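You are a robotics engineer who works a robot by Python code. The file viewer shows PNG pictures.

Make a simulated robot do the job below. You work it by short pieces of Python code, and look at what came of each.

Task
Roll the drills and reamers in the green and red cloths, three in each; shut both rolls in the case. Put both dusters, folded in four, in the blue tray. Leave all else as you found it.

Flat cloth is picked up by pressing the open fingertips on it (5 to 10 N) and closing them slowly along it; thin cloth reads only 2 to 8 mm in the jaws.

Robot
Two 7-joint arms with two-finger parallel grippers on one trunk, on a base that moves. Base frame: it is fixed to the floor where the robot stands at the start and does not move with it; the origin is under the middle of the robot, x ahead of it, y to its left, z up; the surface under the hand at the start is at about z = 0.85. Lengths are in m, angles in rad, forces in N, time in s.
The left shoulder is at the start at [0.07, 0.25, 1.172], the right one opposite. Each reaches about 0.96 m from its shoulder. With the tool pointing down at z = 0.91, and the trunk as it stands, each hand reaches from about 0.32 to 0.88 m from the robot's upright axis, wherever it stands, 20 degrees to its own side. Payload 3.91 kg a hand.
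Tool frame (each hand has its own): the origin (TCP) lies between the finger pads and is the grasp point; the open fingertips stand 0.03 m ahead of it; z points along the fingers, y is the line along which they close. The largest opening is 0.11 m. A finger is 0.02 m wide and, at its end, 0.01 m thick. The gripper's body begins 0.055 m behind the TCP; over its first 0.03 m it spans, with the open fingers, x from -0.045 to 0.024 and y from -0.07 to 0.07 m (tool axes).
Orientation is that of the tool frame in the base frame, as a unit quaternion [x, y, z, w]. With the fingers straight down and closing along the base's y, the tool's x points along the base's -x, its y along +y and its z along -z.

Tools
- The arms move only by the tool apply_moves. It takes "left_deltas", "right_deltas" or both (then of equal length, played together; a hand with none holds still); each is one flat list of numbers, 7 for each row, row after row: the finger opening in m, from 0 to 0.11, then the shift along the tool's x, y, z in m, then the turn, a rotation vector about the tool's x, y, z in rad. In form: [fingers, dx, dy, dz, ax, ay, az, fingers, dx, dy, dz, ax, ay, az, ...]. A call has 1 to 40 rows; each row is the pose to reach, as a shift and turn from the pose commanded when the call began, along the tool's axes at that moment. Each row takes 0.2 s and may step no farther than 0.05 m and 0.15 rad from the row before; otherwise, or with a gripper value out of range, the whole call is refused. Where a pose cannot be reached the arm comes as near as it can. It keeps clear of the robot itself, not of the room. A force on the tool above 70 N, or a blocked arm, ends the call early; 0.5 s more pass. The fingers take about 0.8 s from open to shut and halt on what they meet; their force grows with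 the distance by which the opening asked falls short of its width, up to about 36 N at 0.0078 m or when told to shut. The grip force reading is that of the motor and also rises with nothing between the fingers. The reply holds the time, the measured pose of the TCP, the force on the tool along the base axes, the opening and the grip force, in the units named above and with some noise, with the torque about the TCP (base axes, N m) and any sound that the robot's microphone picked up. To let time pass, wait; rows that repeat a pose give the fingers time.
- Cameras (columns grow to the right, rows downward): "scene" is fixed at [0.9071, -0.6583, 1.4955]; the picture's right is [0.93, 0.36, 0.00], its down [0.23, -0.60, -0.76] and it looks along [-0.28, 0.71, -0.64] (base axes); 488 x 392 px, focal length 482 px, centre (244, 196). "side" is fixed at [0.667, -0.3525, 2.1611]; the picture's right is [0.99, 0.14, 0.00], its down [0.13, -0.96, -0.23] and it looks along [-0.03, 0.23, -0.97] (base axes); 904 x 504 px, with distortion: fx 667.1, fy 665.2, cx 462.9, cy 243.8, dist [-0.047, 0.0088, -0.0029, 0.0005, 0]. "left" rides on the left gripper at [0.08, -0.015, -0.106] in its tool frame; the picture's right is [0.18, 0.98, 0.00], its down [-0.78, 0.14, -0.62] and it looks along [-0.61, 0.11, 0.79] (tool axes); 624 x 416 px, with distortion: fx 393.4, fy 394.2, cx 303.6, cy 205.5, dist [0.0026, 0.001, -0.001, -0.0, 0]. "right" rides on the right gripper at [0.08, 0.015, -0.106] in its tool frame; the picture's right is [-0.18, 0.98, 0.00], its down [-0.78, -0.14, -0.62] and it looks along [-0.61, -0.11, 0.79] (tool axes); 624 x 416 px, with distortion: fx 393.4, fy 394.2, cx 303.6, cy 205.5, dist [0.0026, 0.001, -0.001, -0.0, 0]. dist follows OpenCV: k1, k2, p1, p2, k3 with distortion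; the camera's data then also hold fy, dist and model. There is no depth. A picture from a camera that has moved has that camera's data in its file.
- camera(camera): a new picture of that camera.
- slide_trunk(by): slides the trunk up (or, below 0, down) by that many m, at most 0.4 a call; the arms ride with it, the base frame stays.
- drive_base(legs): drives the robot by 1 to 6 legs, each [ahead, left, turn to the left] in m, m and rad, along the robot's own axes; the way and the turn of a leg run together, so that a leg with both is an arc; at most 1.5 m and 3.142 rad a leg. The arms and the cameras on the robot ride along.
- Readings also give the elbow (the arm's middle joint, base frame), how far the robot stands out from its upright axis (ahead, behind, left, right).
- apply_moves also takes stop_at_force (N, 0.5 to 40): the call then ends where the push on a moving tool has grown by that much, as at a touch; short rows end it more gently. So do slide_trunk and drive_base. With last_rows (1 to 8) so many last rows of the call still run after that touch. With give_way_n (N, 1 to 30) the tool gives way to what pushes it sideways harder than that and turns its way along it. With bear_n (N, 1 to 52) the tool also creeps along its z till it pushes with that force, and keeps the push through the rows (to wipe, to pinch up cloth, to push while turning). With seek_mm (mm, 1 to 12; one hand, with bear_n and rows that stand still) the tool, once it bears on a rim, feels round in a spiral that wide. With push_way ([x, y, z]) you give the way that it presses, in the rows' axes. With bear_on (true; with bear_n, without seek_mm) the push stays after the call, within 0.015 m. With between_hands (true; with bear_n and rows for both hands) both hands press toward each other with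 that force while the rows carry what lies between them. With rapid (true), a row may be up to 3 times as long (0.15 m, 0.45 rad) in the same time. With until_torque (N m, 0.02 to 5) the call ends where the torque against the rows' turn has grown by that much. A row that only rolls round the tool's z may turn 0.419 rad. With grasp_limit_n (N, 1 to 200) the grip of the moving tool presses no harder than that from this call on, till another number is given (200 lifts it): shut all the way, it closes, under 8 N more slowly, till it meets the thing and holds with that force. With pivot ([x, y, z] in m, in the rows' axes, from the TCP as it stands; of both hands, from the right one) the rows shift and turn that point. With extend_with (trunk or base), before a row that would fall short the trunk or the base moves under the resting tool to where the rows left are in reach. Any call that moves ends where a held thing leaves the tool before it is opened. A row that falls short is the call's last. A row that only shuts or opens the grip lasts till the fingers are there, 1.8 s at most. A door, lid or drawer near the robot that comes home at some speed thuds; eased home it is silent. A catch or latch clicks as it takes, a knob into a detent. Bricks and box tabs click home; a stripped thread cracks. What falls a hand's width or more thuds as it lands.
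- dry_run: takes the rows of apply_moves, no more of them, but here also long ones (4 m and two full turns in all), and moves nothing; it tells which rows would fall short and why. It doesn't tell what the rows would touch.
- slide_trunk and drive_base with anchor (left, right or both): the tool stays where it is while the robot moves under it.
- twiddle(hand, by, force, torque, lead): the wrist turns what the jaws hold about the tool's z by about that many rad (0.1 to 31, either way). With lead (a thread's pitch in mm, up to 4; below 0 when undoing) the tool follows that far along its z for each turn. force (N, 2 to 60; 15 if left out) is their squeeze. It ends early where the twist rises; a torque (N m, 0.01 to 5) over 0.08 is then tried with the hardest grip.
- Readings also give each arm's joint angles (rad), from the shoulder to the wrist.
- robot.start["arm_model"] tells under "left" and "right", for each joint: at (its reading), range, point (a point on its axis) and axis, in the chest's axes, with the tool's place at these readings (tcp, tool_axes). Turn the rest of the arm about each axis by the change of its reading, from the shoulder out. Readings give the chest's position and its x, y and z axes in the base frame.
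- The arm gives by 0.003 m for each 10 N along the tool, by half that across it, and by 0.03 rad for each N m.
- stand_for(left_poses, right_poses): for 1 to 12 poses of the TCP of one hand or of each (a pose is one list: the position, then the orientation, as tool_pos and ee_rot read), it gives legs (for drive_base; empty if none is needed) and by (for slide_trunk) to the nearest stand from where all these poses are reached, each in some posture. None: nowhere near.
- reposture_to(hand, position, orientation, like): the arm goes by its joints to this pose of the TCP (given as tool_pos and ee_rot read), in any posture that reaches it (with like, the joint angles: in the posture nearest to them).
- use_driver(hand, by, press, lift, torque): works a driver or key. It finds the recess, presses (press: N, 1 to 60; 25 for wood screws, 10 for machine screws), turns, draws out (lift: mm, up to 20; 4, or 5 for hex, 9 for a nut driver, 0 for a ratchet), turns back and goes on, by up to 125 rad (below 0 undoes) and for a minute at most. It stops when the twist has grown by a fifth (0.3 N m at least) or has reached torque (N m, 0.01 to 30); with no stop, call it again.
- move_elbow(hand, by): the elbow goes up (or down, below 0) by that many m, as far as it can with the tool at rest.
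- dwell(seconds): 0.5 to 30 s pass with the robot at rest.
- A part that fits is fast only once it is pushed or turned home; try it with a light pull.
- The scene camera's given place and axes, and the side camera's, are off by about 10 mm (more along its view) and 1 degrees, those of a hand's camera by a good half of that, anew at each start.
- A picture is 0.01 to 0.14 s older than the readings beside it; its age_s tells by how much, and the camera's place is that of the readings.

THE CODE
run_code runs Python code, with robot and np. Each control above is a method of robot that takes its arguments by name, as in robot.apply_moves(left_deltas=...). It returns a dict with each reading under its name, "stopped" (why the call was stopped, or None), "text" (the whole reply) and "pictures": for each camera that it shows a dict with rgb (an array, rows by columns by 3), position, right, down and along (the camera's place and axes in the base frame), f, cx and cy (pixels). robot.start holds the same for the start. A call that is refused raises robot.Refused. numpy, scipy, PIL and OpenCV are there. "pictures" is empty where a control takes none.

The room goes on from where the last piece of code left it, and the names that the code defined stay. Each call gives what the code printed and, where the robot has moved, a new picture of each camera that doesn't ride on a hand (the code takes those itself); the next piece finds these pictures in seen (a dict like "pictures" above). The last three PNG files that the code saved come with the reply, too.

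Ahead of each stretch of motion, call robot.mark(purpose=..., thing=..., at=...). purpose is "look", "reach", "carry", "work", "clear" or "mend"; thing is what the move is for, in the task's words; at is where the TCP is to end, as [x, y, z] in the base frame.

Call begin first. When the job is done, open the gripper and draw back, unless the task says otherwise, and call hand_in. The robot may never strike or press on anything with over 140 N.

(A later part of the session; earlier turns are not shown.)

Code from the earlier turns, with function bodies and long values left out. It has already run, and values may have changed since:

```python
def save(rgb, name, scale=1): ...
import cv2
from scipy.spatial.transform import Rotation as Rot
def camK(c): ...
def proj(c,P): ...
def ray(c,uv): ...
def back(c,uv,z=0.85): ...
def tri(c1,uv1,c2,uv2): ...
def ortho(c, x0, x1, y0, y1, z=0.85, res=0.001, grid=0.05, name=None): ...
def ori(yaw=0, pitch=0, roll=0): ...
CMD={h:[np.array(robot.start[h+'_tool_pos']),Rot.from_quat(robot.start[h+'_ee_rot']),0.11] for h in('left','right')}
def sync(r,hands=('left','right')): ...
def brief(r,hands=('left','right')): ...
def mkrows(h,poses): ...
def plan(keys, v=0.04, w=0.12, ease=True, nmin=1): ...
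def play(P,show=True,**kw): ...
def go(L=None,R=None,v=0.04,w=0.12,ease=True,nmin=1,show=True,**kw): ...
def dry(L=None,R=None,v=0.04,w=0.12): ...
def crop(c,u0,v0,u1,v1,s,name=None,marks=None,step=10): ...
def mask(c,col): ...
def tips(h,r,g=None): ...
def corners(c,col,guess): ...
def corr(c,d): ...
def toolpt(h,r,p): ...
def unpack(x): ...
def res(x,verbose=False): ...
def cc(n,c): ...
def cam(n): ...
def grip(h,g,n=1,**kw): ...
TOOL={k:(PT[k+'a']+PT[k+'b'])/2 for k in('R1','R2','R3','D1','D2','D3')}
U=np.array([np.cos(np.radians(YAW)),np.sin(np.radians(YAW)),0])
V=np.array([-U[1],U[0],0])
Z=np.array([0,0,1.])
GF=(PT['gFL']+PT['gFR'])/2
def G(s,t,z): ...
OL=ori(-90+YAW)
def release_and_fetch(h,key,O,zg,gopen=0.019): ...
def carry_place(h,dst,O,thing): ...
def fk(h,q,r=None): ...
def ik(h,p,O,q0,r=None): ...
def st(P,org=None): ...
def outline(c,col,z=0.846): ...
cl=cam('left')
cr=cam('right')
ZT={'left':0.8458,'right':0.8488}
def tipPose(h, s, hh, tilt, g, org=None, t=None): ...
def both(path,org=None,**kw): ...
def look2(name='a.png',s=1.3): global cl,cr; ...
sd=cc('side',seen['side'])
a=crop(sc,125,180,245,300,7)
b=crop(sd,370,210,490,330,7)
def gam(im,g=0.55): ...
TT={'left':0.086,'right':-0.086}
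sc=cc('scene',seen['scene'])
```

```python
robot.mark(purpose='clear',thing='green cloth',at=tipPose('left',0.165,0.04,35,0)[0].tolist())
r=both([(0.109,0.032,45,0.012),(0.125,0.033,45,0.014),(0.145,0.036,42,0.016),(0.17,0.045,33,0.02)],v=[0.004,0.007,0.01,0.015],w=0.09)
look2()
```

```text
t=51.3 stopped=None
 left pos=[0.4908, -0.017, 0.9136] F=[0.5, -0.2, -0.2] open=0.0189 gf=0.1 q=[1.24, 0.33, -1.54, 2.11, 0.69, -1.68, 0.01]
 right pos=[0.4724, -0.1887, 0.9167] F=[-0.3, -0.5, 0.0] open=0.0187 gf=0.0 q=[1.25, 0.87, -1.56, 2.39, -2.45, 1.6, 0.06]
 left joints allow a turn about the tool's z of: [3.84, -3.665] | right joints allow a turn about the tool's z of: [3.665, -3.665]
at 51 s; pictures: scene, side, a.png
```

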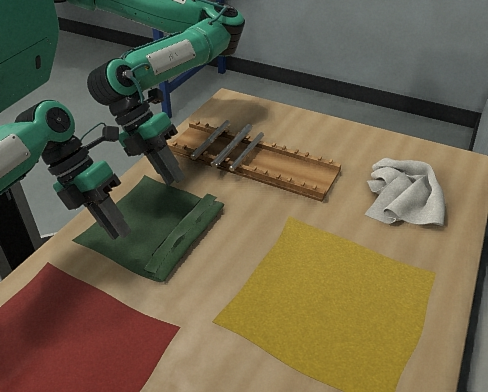

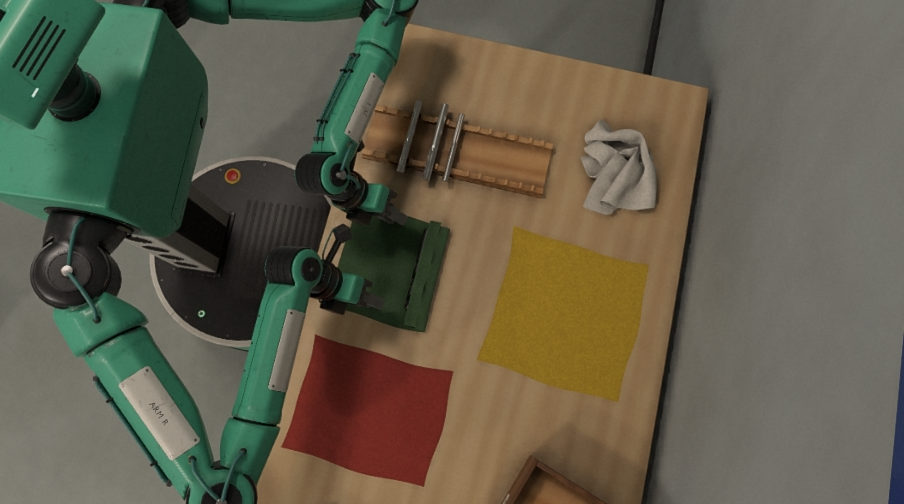

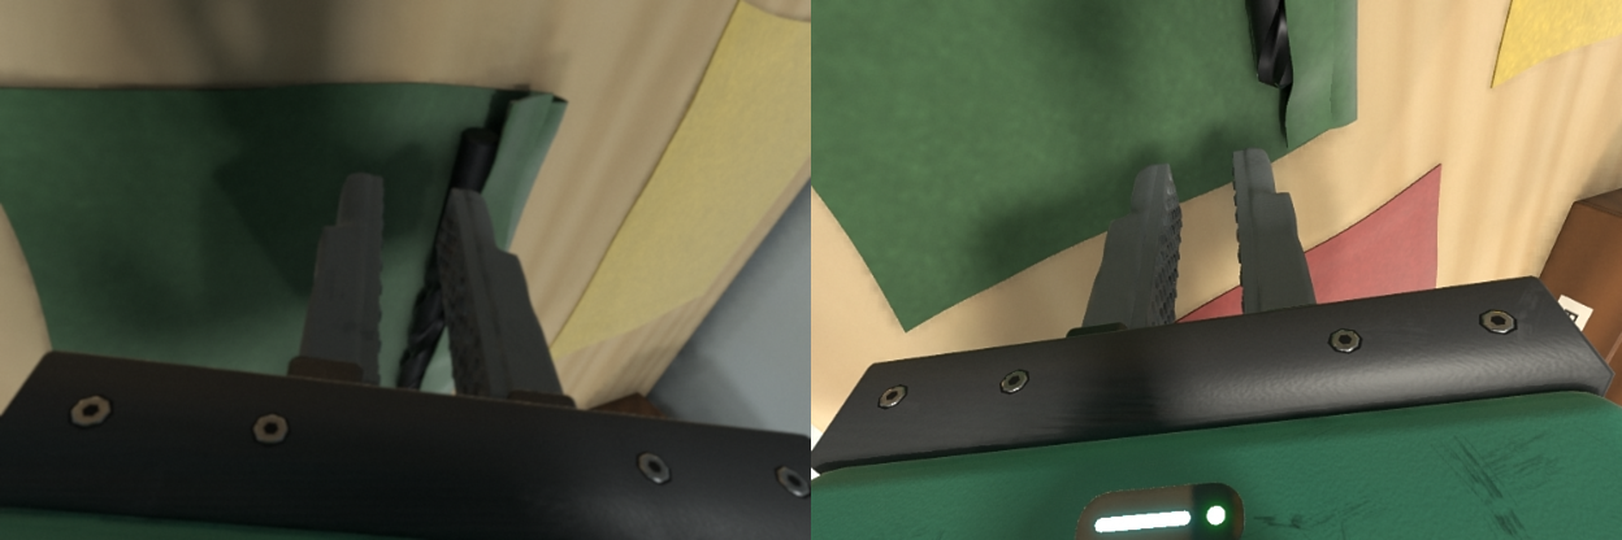

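```python
sc=cc('scene',seen['scene']); sd=cc('side',seen['side'])
a=gam(crop(sc,125,180,245,300,7),0.7); b=gam(crop(sd,370,215,490,335,7),0.7)
save(np.hstack([a,b]),'a.png')
save(np.hstack([gam(crop(cl,300,40,480,280,4),0.7),gam(crop(cr,290,0,470,240,4),0.8)]),'b.png')
def ortho_st(c,org,s0,s1,t0,t1,z,res=0.0004,grid=0.02,g=0.7):
    # right = toward the far side (falling s), up = +t
    ss=np.arange(s1,s0,-res); ts=np.arange(t1,t0,-res); S,T=np.meshgrid(ss,ts)
    P=org[None]-S.ravel()[:,None]*U+T.ravel()[:,None]*V+Z*z
    uv=proj(c,P); im=cv2.remap(np.asarray(c['rgb']).astype(np.uint8),uv[:,0].reshape(S.shape).astype(np.float32),uv[:,1].reshape(S.shape).astype(np.float32),cv2.INTER_CUBIC)
    im=np.ascontiguousarray(gam(im,g)); ov=im.copy(); lab=[]
    for s in np.arange(np.ceil(s0/grid)*grid,s1,grid):
        u=int(round((s1-s)/res)); cv2.line(ov,(u,0),(u,im.shape[0]),(255,255,255),1); lab.append(('%.2f'%s,(u+1,11)))
    for t in np.arange(np.ceil(t0/grid)*grid,t1,grid):
        v=int(round((t1-t)/res)); cv2.line(ov,(0,v),(im.shape[1],v),(255,255,255),1); lab.append(('%.2f'%t,(1,v-2)))
    im=cv2.addWeighted(ov,0.2,im,0.8,0)
    for a,b in lab: cv2.putText(im,a,b,0,0.36,(0,255,255),1)
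    return im
save(np.hstack([ortho_st(sd,GF,0.02,0.3,-0.14,0.14,0.86),ortho_st(sc,GF,0.02,0.3,-0.14,0.14,0.846)]),'c.png')
print(st(back(cl,[(368,104)],0.855)), st(back(cr,[(357,62)],0.855)))
```

```text
[[0.11836    0.09042137]] [[ 0.11226309 -0.07900062]]
at 51 s; pictures: a.png, b.png, c.png
```

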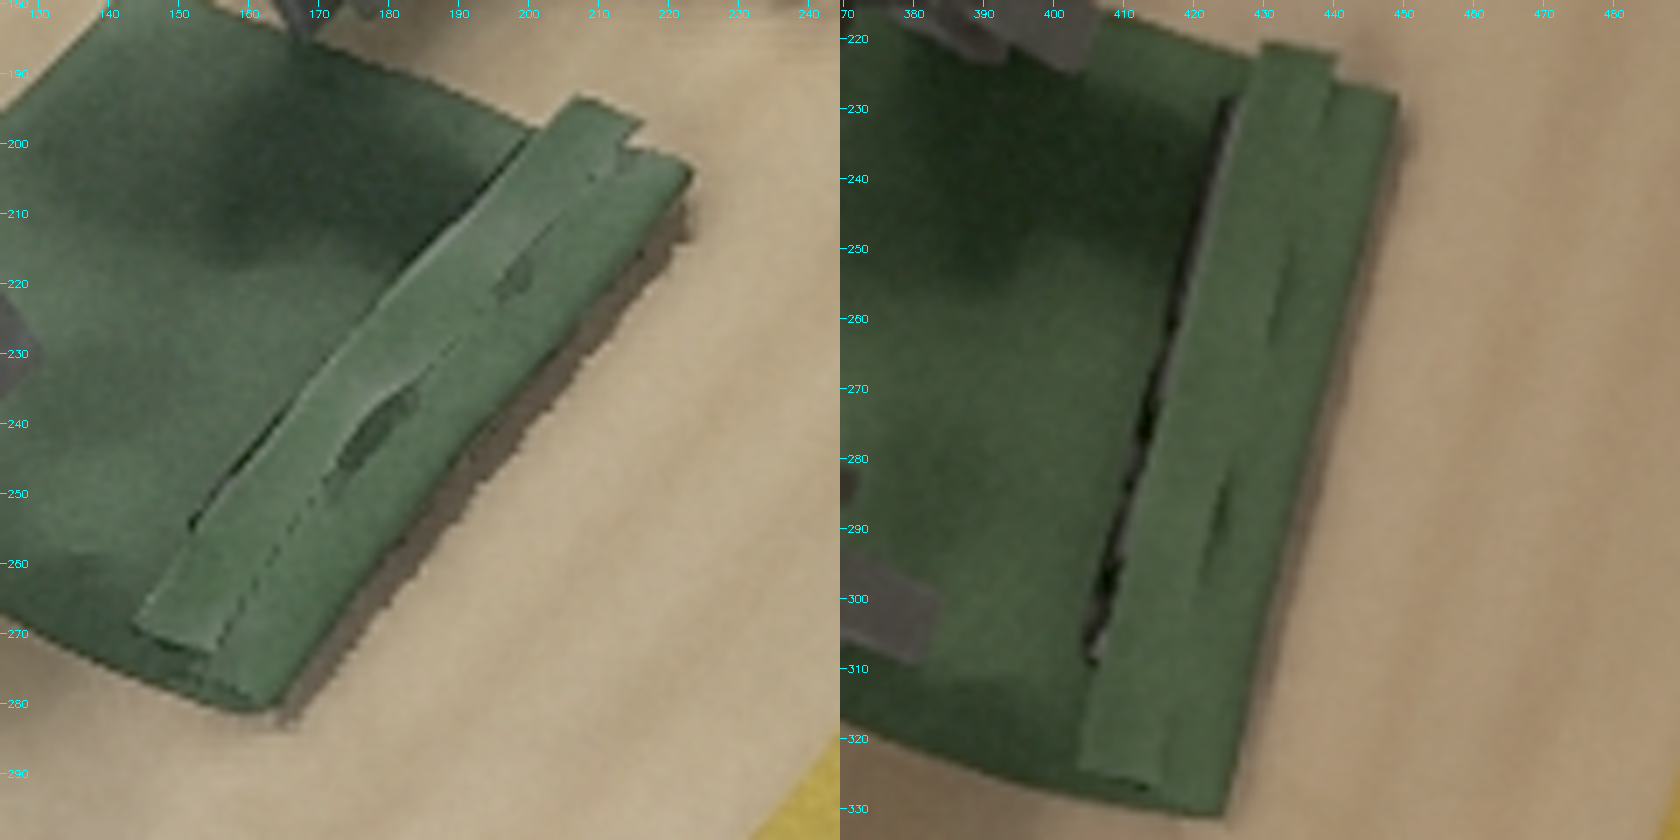

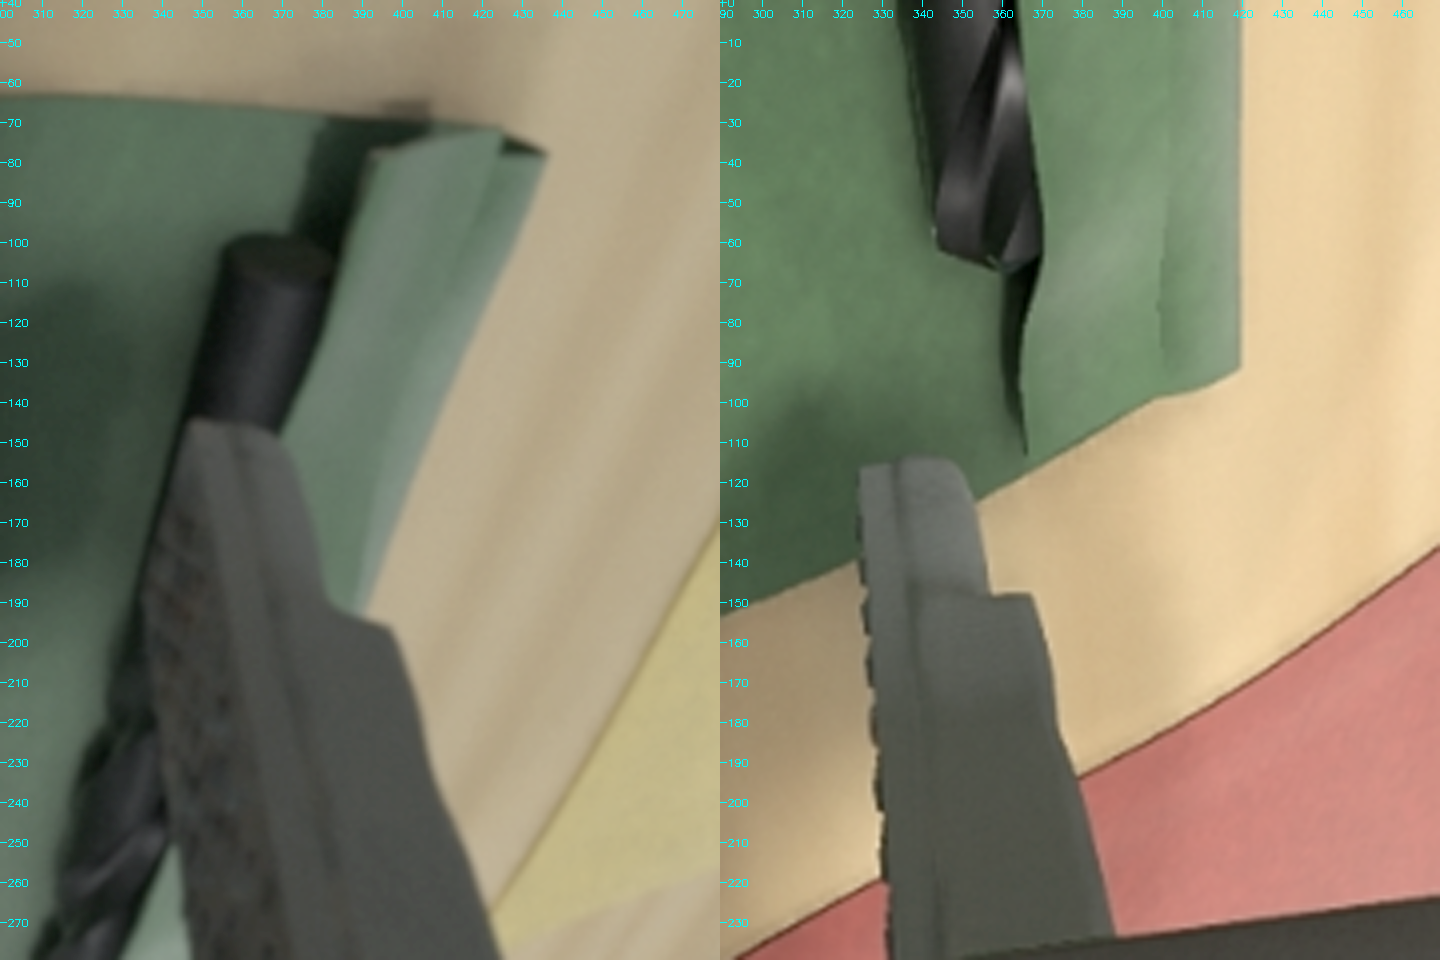

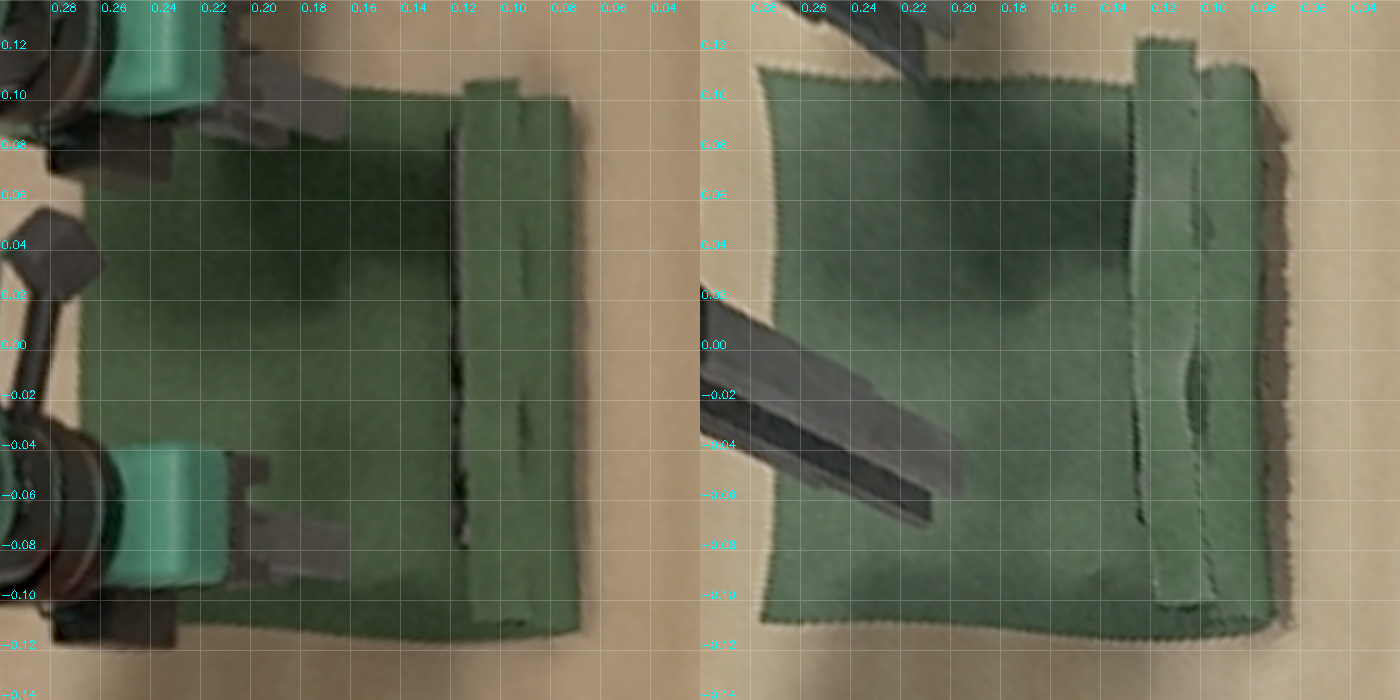

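```python
TT={'left':0.087,'right':-0.087}
def pinch(dirv,g0=0.03,shift=0.012,hands=('left','right'),f=7,n=8):
    r=play({h:[tuple(CMD[h])]*3 for h in hands},bear_n=f,show=False)
    return play({h:[(CMD[h][0]+(dirv[h] if isinstance(dirv,dict) else dirv)*shift*min(1,i/n),CMD[h][1],g0*max(0,1-i/n)) for i in range(1,n+3)] for h in hands},bear_n=f)
robot.mark(purpose='reach',thing='green cloth',at=tipPose('left',0.251,0.002,0,0)[0].tolist())
r=both([(0.225,0.04,10,0.028),(0.251,0.02,0,0.03),(0.251,0.003,0,0.03)],v=[0.03,0.02,0.012])
look2('a.png')
robot.mark(purpose='work',thing='green cloth',at=tipPose('left',0.239,0.0,0,0)[0].tolist())
r=pinch(U)
look2('b.png')
```

```text
t=53.7 stopped=None
 left pos=[0.4267, -0.009, 0.8767] F=[0.6, 0.0, 2.3] open=0.0299 gf=0.1 q=[1.17, 0.33, -1.45, 2.0, 1.22, -1.71, -0.06]
 right pos=[0.4071, -0.182, 0.8798] F=[-0.4, -0.9, 3.0] open=0.0277 gf=0.2 q=[1.22, 0.87, -1.5, 2.29, -1.87, 1.58, -0.04]
 left joints allow a turn about the tool's z of: [2.967, -3.142] | right joints allow a turn about the tool's z of: [3.142, -2.967]
t=56.8 stopped=None
 left pos=[0.4374, -0.0104, 0.8766] F=[-2.1, -0.6, 7.2] open=0.0022 gf=19.2 q=[1.18, 0.32, -1.45, 1.96, 1.23, -1.7, -0.09]
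 right pos=[0.4184, -0.1826, 0.8798] F=[-2.3, 0.5, 7.6] open=0.0022 gf=24.3 q=[1.22, 0.87, -1.49, 2.26, -1.87, 1.57, -0.07]
 left joints allow a turn about the tool's z of: [2.967, -3.142] | right joints allow a turn about the tool's z of: [3.142, -2.967]
at 57 s; pictures: scene, side, a.png, b.png
```

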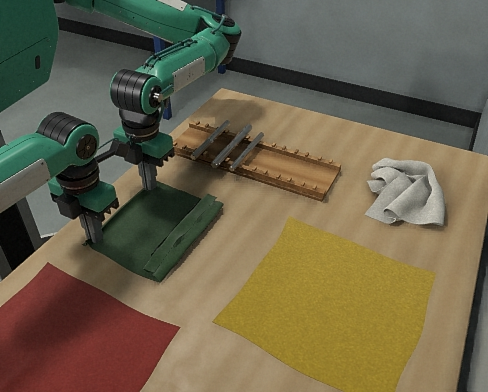

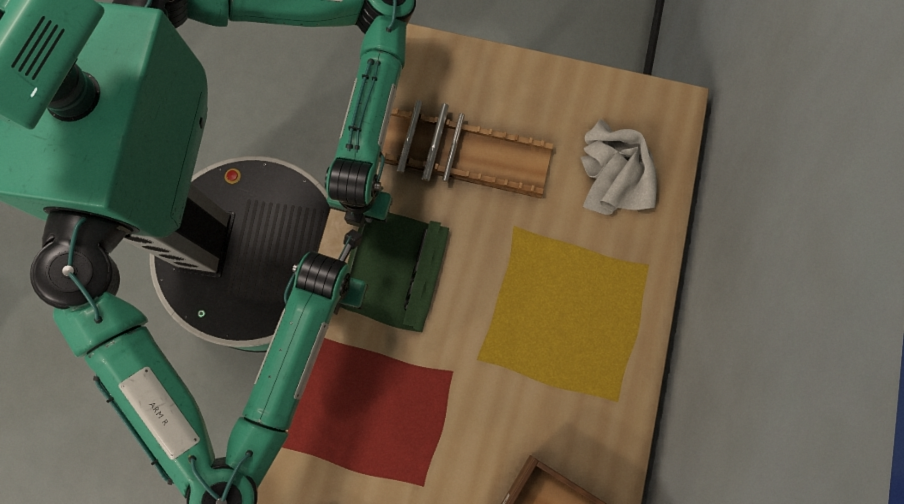

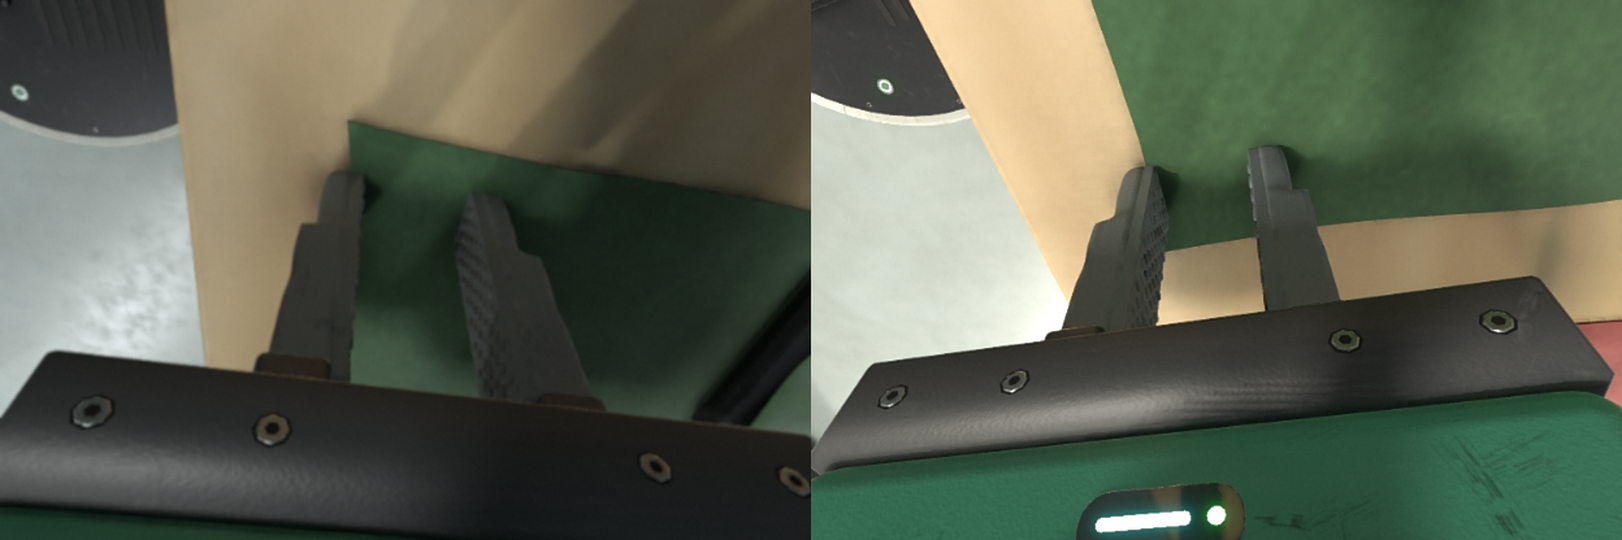

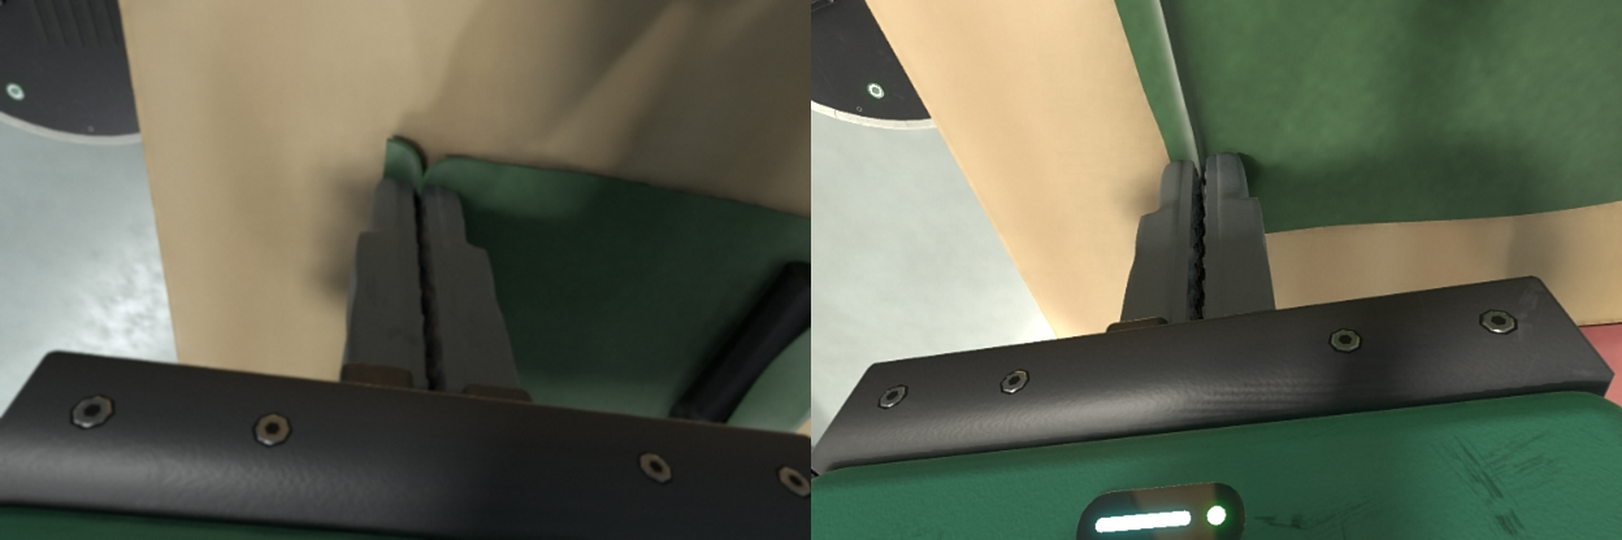

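```python
TT={'left':0.086,'right':-0.086}
robot.mark(purpose='work',thing='green cloth',at=tipPose('left',0.034,0.018,0,0)[0].tolist())
r=both([(0.234,0.02,0,0),(0.215,0.058,0,0),(0.175,0.095,0,0),(0.124,0.108,-5,0),(0.076,0.094,-10,0),(0.043,0.058,-15,0),(0.033,0.02,-15,0)],v=[0.015,0.025,0.025,0.025,0.025,0.022,0.015])
look2()
```

```text
t=60.6 stopped=None
 left pos=[0.6531, -0.0365, 0.8938] F=[0.1, -0.2, -0.1] open=0.0020 gf=19.2 q=[1.37, 0.04, -1.46, 1.0, 1.53, -1.72, -0.72]
 right pos=[0.6337, -0.2087, 0.895] F=[-0.5, -0.5, 0.2] open=0.0022 gf=25.5 q=[1.32, 0.6, -1.41, 1.4, -1.57, 1.72, -0.66]
 left joints allow a turn about the tool's z of: [2.269, -3.665] | right joints allow a turn about the tool's z of: [3.665, -2.269]
at 61 s; pictures: scene, side, a.png
```

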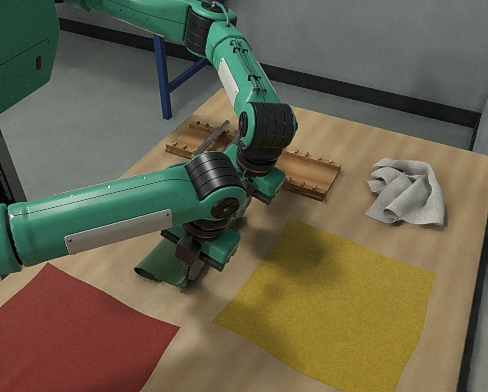

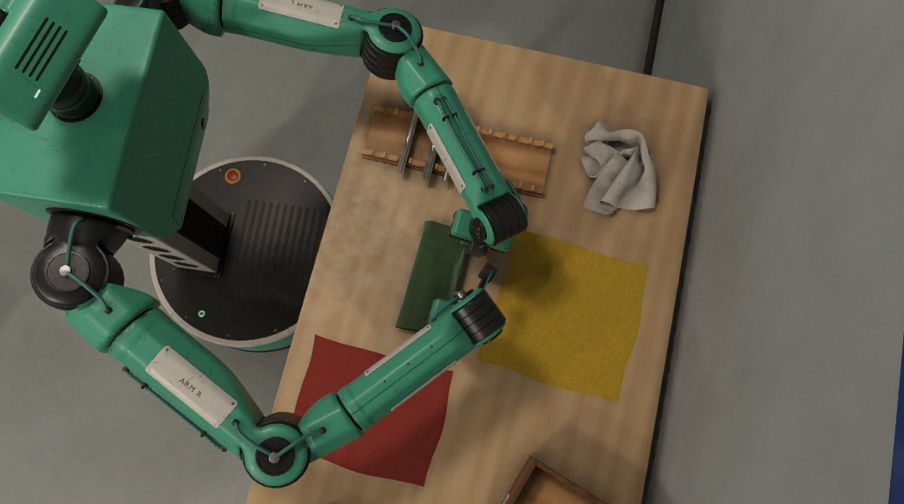

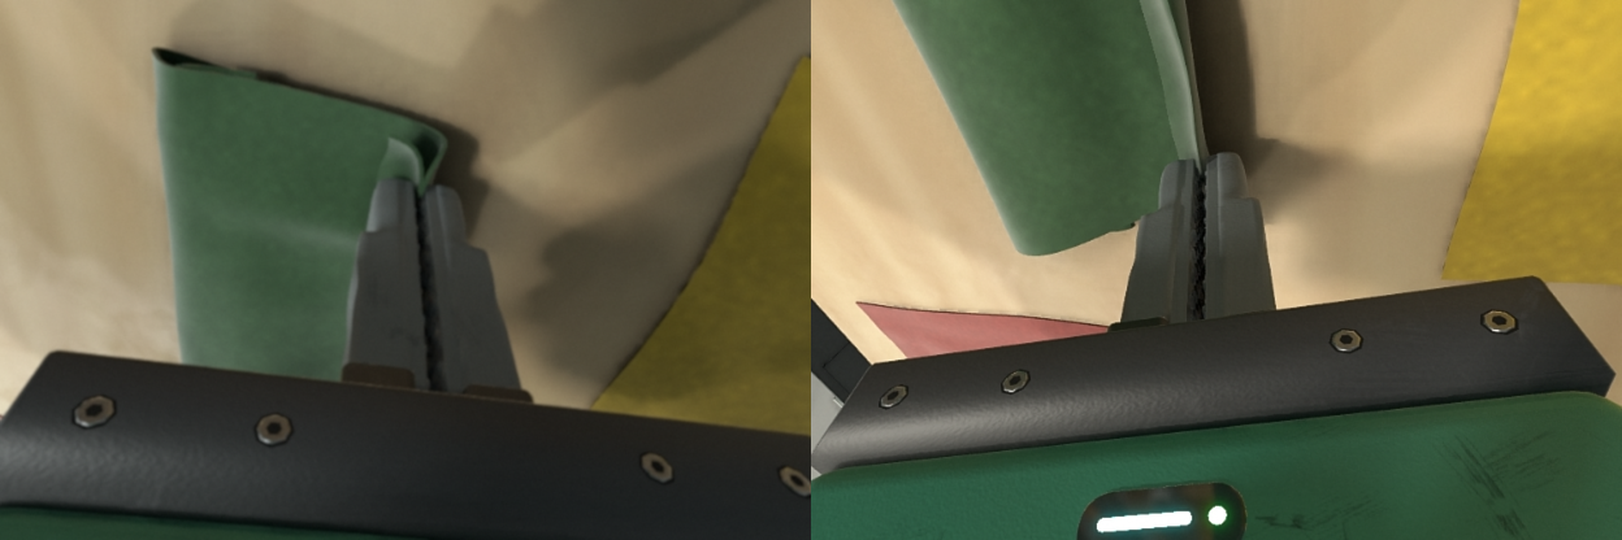

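```python
robot.mark(purpose='work',thing='green cloth',at=tipPose('left',0.022,0.008,-20,0)[0].tolist())
r=both([(0.022,0.009,-22,0)],v=0.005)
look2('a.png')
robot.mark(purpose='clear',thing='green cloth',at=tipPose('left',0.0,0.06,-10,0)[0].tolist())
r=both([(0.020,0.012,-22,0.014),(0.008,0.022,-22,0.018),(0.0,0.06,-8,0.03)],v=[0.002,0.008,0.02])
look2('b.png')
```

```text
t=62.7 stopped=None
 left pos=[0.6679, -0.0377, 0.8817] F=[0.0, 0.2, 0.0] open=0.0020 gf=19.1 q=[1.36, -0.06, -1.45, 0.74, 1.57, -1.79, -0.86]
 right pos=[0.6476, -0.21, 0.883] F=[-0.9, -0.7, 0.5] open=0.0022 gf=24.8 q=[1.32, 0.53, -1.41, 1.23, -1.51, 1.78, -0.74]
 left joints allow a turn about the tool's z of: [2.094, -3.84] | right joints allow a turn about the tool's z of: [3.665, -2.094]
t=64.6 stopped=None
 left pos=[0.6823, -0.0387, 0.9349] F=[0.2, 0.1, -0.1] open=0.0299 gf=0.0 q=[1.44, 0.04, -1.46, 0.99, 1.5, -1.67, -0.74]
 right pos=[0.6627, -0.2119, 0.9357] F=[-0.4, -0.5, 0.5] open=0.0304 gf=0.0 q=[1.39, 0.6, -1.4, 1.4, -1.63, 1.7, -0.67]
 left joints allow a turn about the tool's z of: [2.094, -3.665] | right joints allow a turn about the tool's z of: [3.665, -2.269]
at 65 s; pictures: scene, side, a.png, b.png
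```

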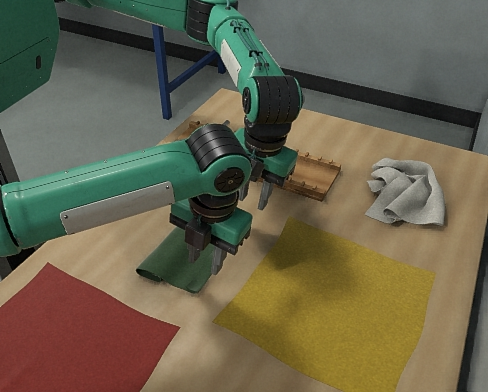

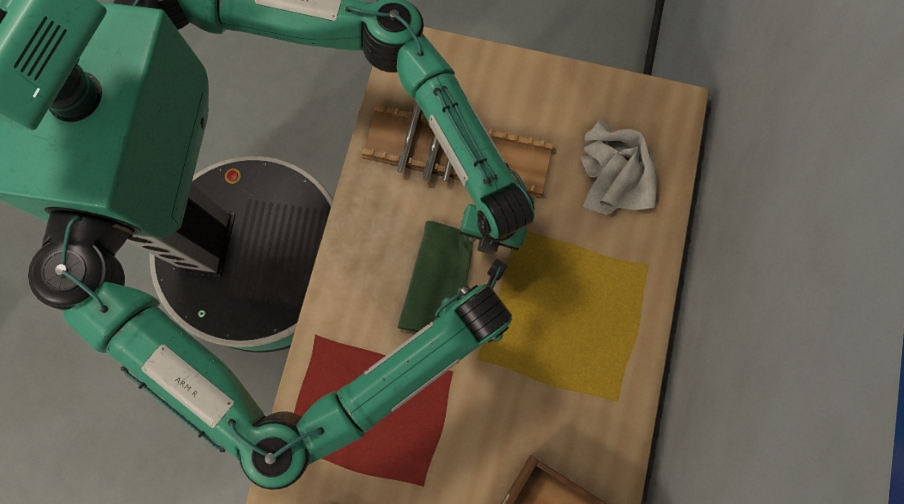

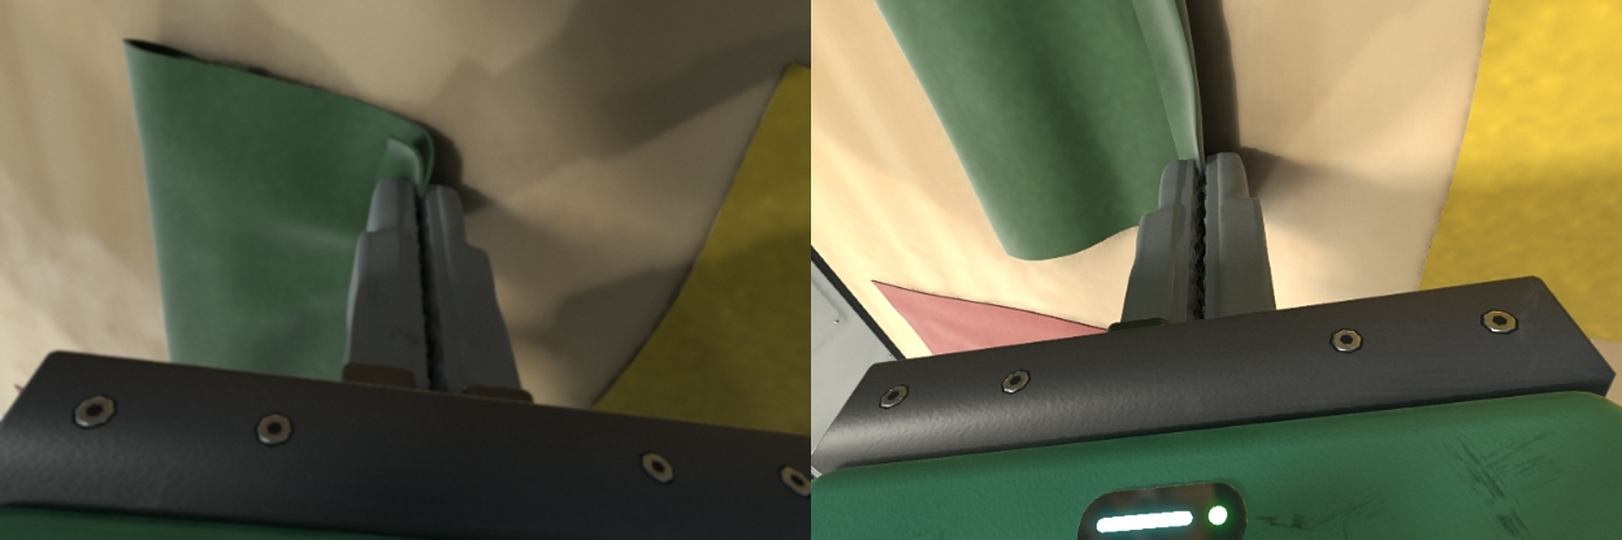

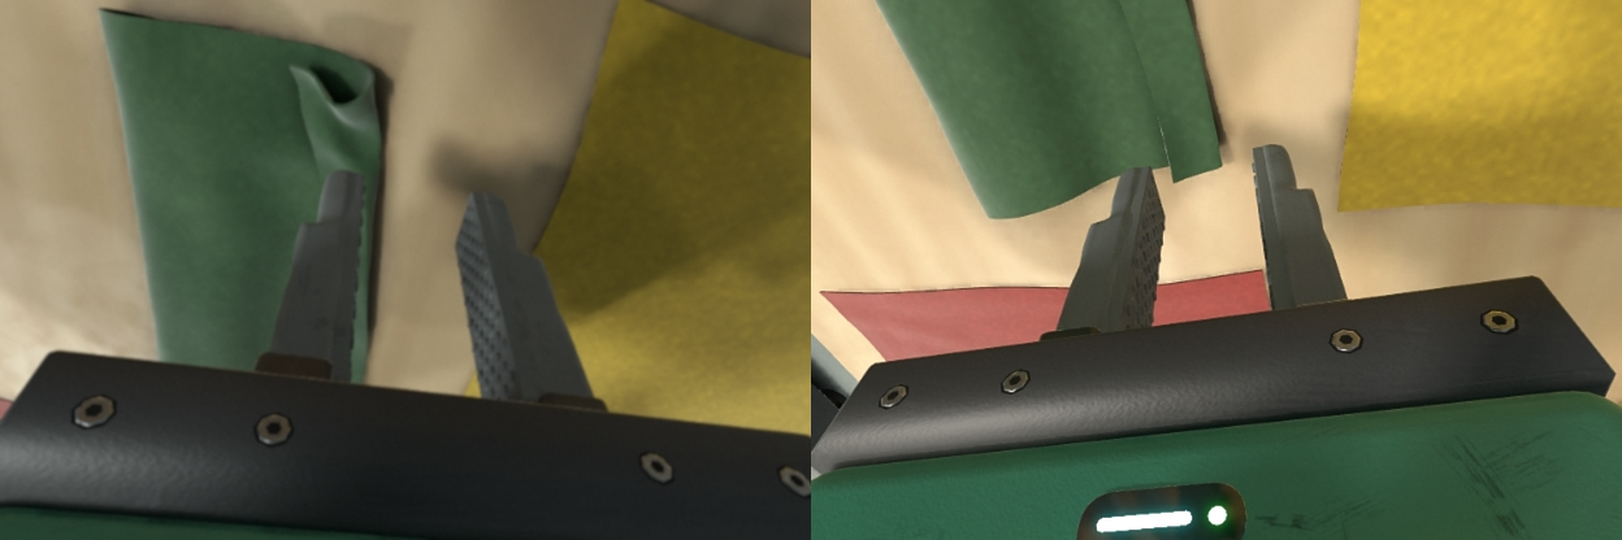

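```python
print(st(back(cl,[(82,10),(122,270)],0.856)), st(back(cr,[(62,10),(135,165)],0.856)))
print(st(back(cl,[(290,60),(284,280)],0.848)), st(back(cr,[(292,5),(316,125)],0.848)))
t=TOOL['R3']
robot.mark(purpose='reach',thing='green roll',at=tipPose('right',0.099,0.003,0,0,t=0.004)[0].tolist())
r=go(L=[([0.65,0.06,0.965],OL,0.03),([t[0],t[1],0.96],ori(-95.3),0.03),([t[0],t[1],0.935],ori(-95.3),0.03)],
     R=[tipPose('right',0.05,0.065,0,0.06,t=-0.05),tipPose('right',0.099,0.055,0,0.076,t=0.004),tipPose('right',0.099,0.035,0,0.076,t=0.004)],v=[0.04,0.04,0.02])
look2('a.png')
sd=cc('side',seen['side'])
save(ortho_st(cr,GF,0.0,0.18,-0.14,0.06,0.858,res=0.0003),'b.png')
```

```text
[[ 0.11591752  0.10737603]
 [ 0.1154687  -0.06426853]] [[ 0.11614787 -0.03121047]
 [ 0.12061611 -0.12042753]]
[[ 0.02141084  0.10390654]
 [ 0.00132297 -0.04631848]] [[ 0.00540697 -0.04752919]
 [ 0.00416901 -0.10960936]]
t=67.3 stopped=None
 left pos=[0.5909, 0.1552, 0.9348] F=[0.2, 0.1, 0.0] open=0.0299 gf=0.0 q=[1.4, 0.64, -1.45, 1.75, 1.42, -1.6, -0.57]
 right pos=[0.5712, -0.1109, 0.9114] F=[-0.6, -0.5, 0.0] open=0.0763 gf=0.0 q=[1.34, 0.56, -1.45, 1.76, -1.76, 1.61, -0.27]
 left joints allow a turn about the tool's z of: [2.443, -3.665] | right joints allow a turn about the tool's z of: [3.316, -2.618]
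at 67 s; pictures: scene, side, a.png, b.png
```

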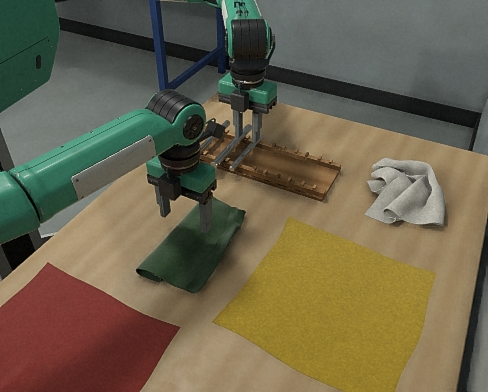

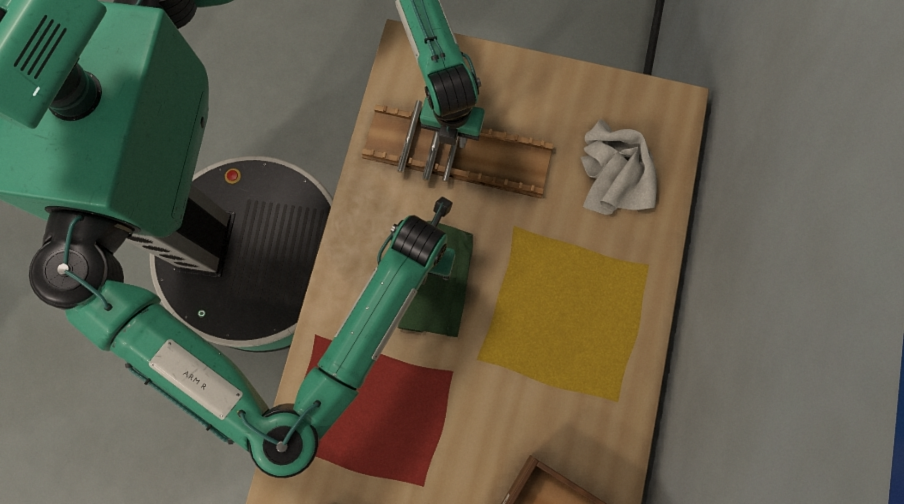

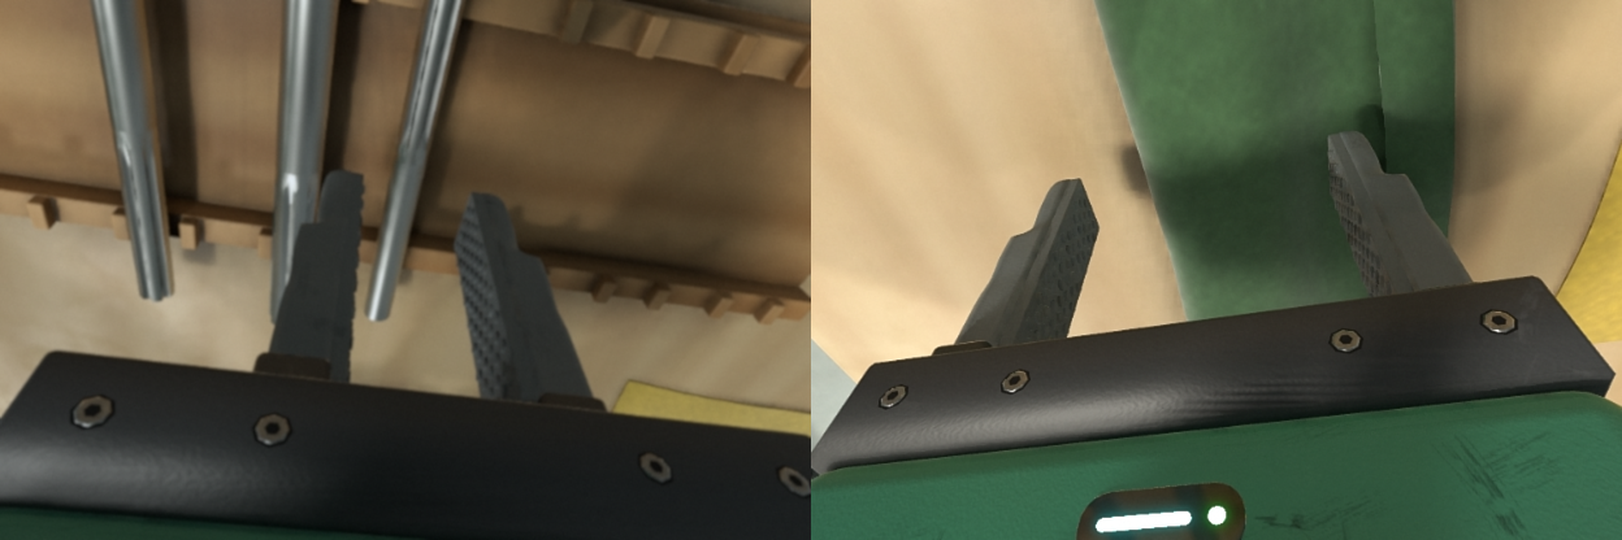

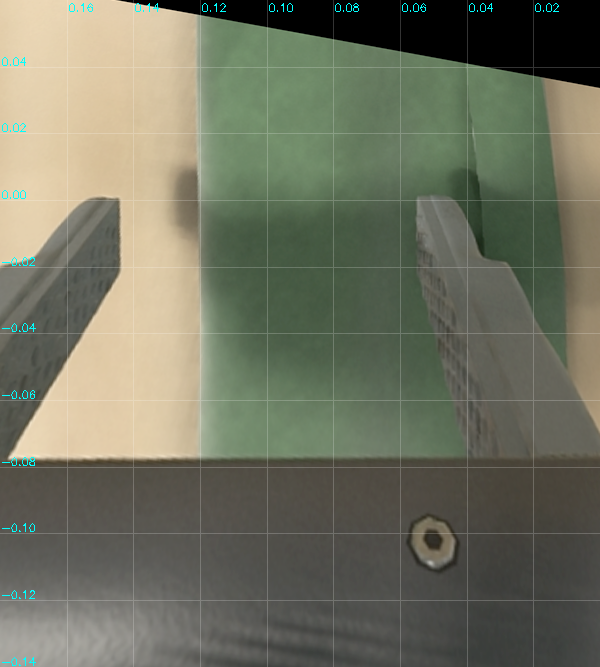

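```python
r=go(R=[tipPose('right',0.095,0.02,0,0.076,t=0.004),tipPose('right',0.095,0.003,0,0.076,t=0.004)],v=0.012)
p,O,_=CMD['right']
r=play({'right':[(p,O,g) for g in (0.068,0.061,0.055,0.05,0.046,0.043,0.04,0.04)]},grasp_limit_n=22)
look2('a.png')
```

```text
t=68.6 stopped=None
 right pos=[0.5747, -0.1111, 0.8794] F=[-0.5, -0.3, 0.4] open=0.0763 gf=0.2 q=[1.3, 0.56, -1.48, 1.74, -1.81, 1.56, -0.29]
 right joints allow a turn about the tool's z of: [3.491, -2.618]
t=70.7 stopped=None
 right pos=[0.5746, -0.1114, 0.879] F=[0.2, -1.2, 0.3] open=0.0451 gf=20.3 q=[1.3, 0.56, -1.48, 1.74, -1.81, 1.56, -0.29]
 right joints allow a turn about the tool's z of: [3.491, -2.618]
at 72 s; pictures: scene, side, a.png
```

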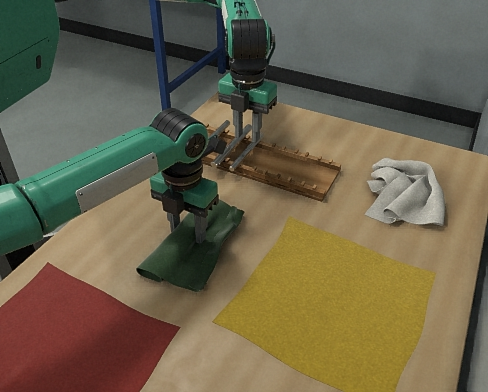

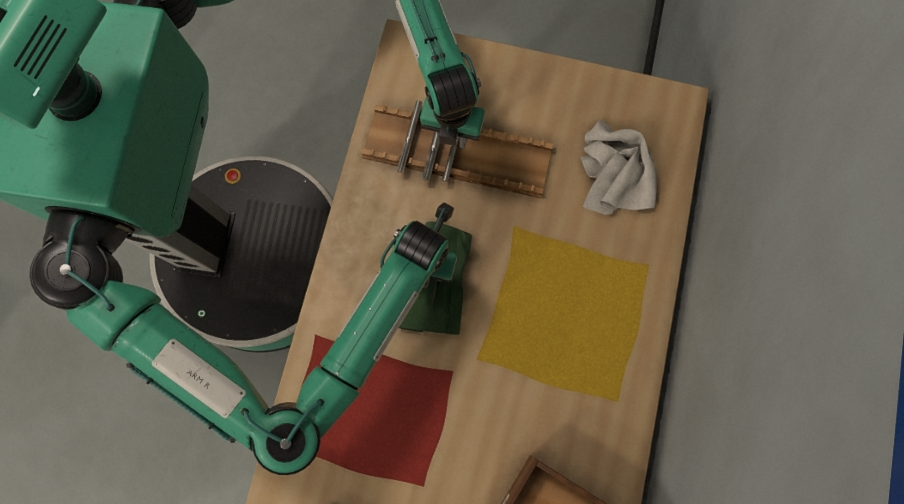

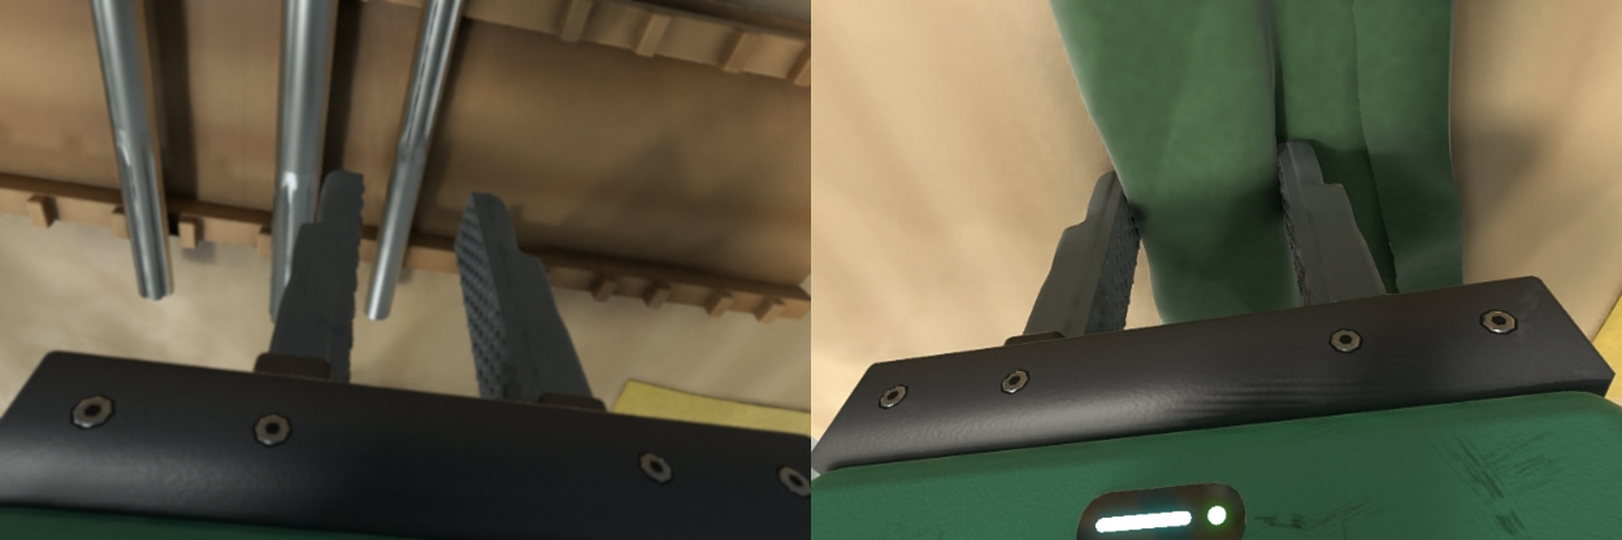

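```python
robot.mark(purpose='work',thing='green roll',at=(p+[0,0,0.09]).tolist())
r=go(R=[(p+[0,0,0.012],O,0.0),(p+[0,0,0.09],O,0.0)],v=[0.005,0.016],grasp_limit_n=24)
look2('a.png')
```

```text
t=74.2 stopped=stopped in row 7 (right hand): the held thing left the tool; the commanded pose is now the measured one
 right pos=[0.5743, -0.1108, 0.9324] F=[-0.6, -0.4, 0.2] open=0.0165 gf=0.0 q=[1.37, 0.56, -1.43, 1.77, -1.74, 1.63, -0.27]
 right joints allow a turn about the tool's z of: [3.316, -2.618] | stopped in row 7 (right hand): the held thing left the tool; the commanded pose is now the measured one
at 75 s; pictures: scene, side, a.png
```

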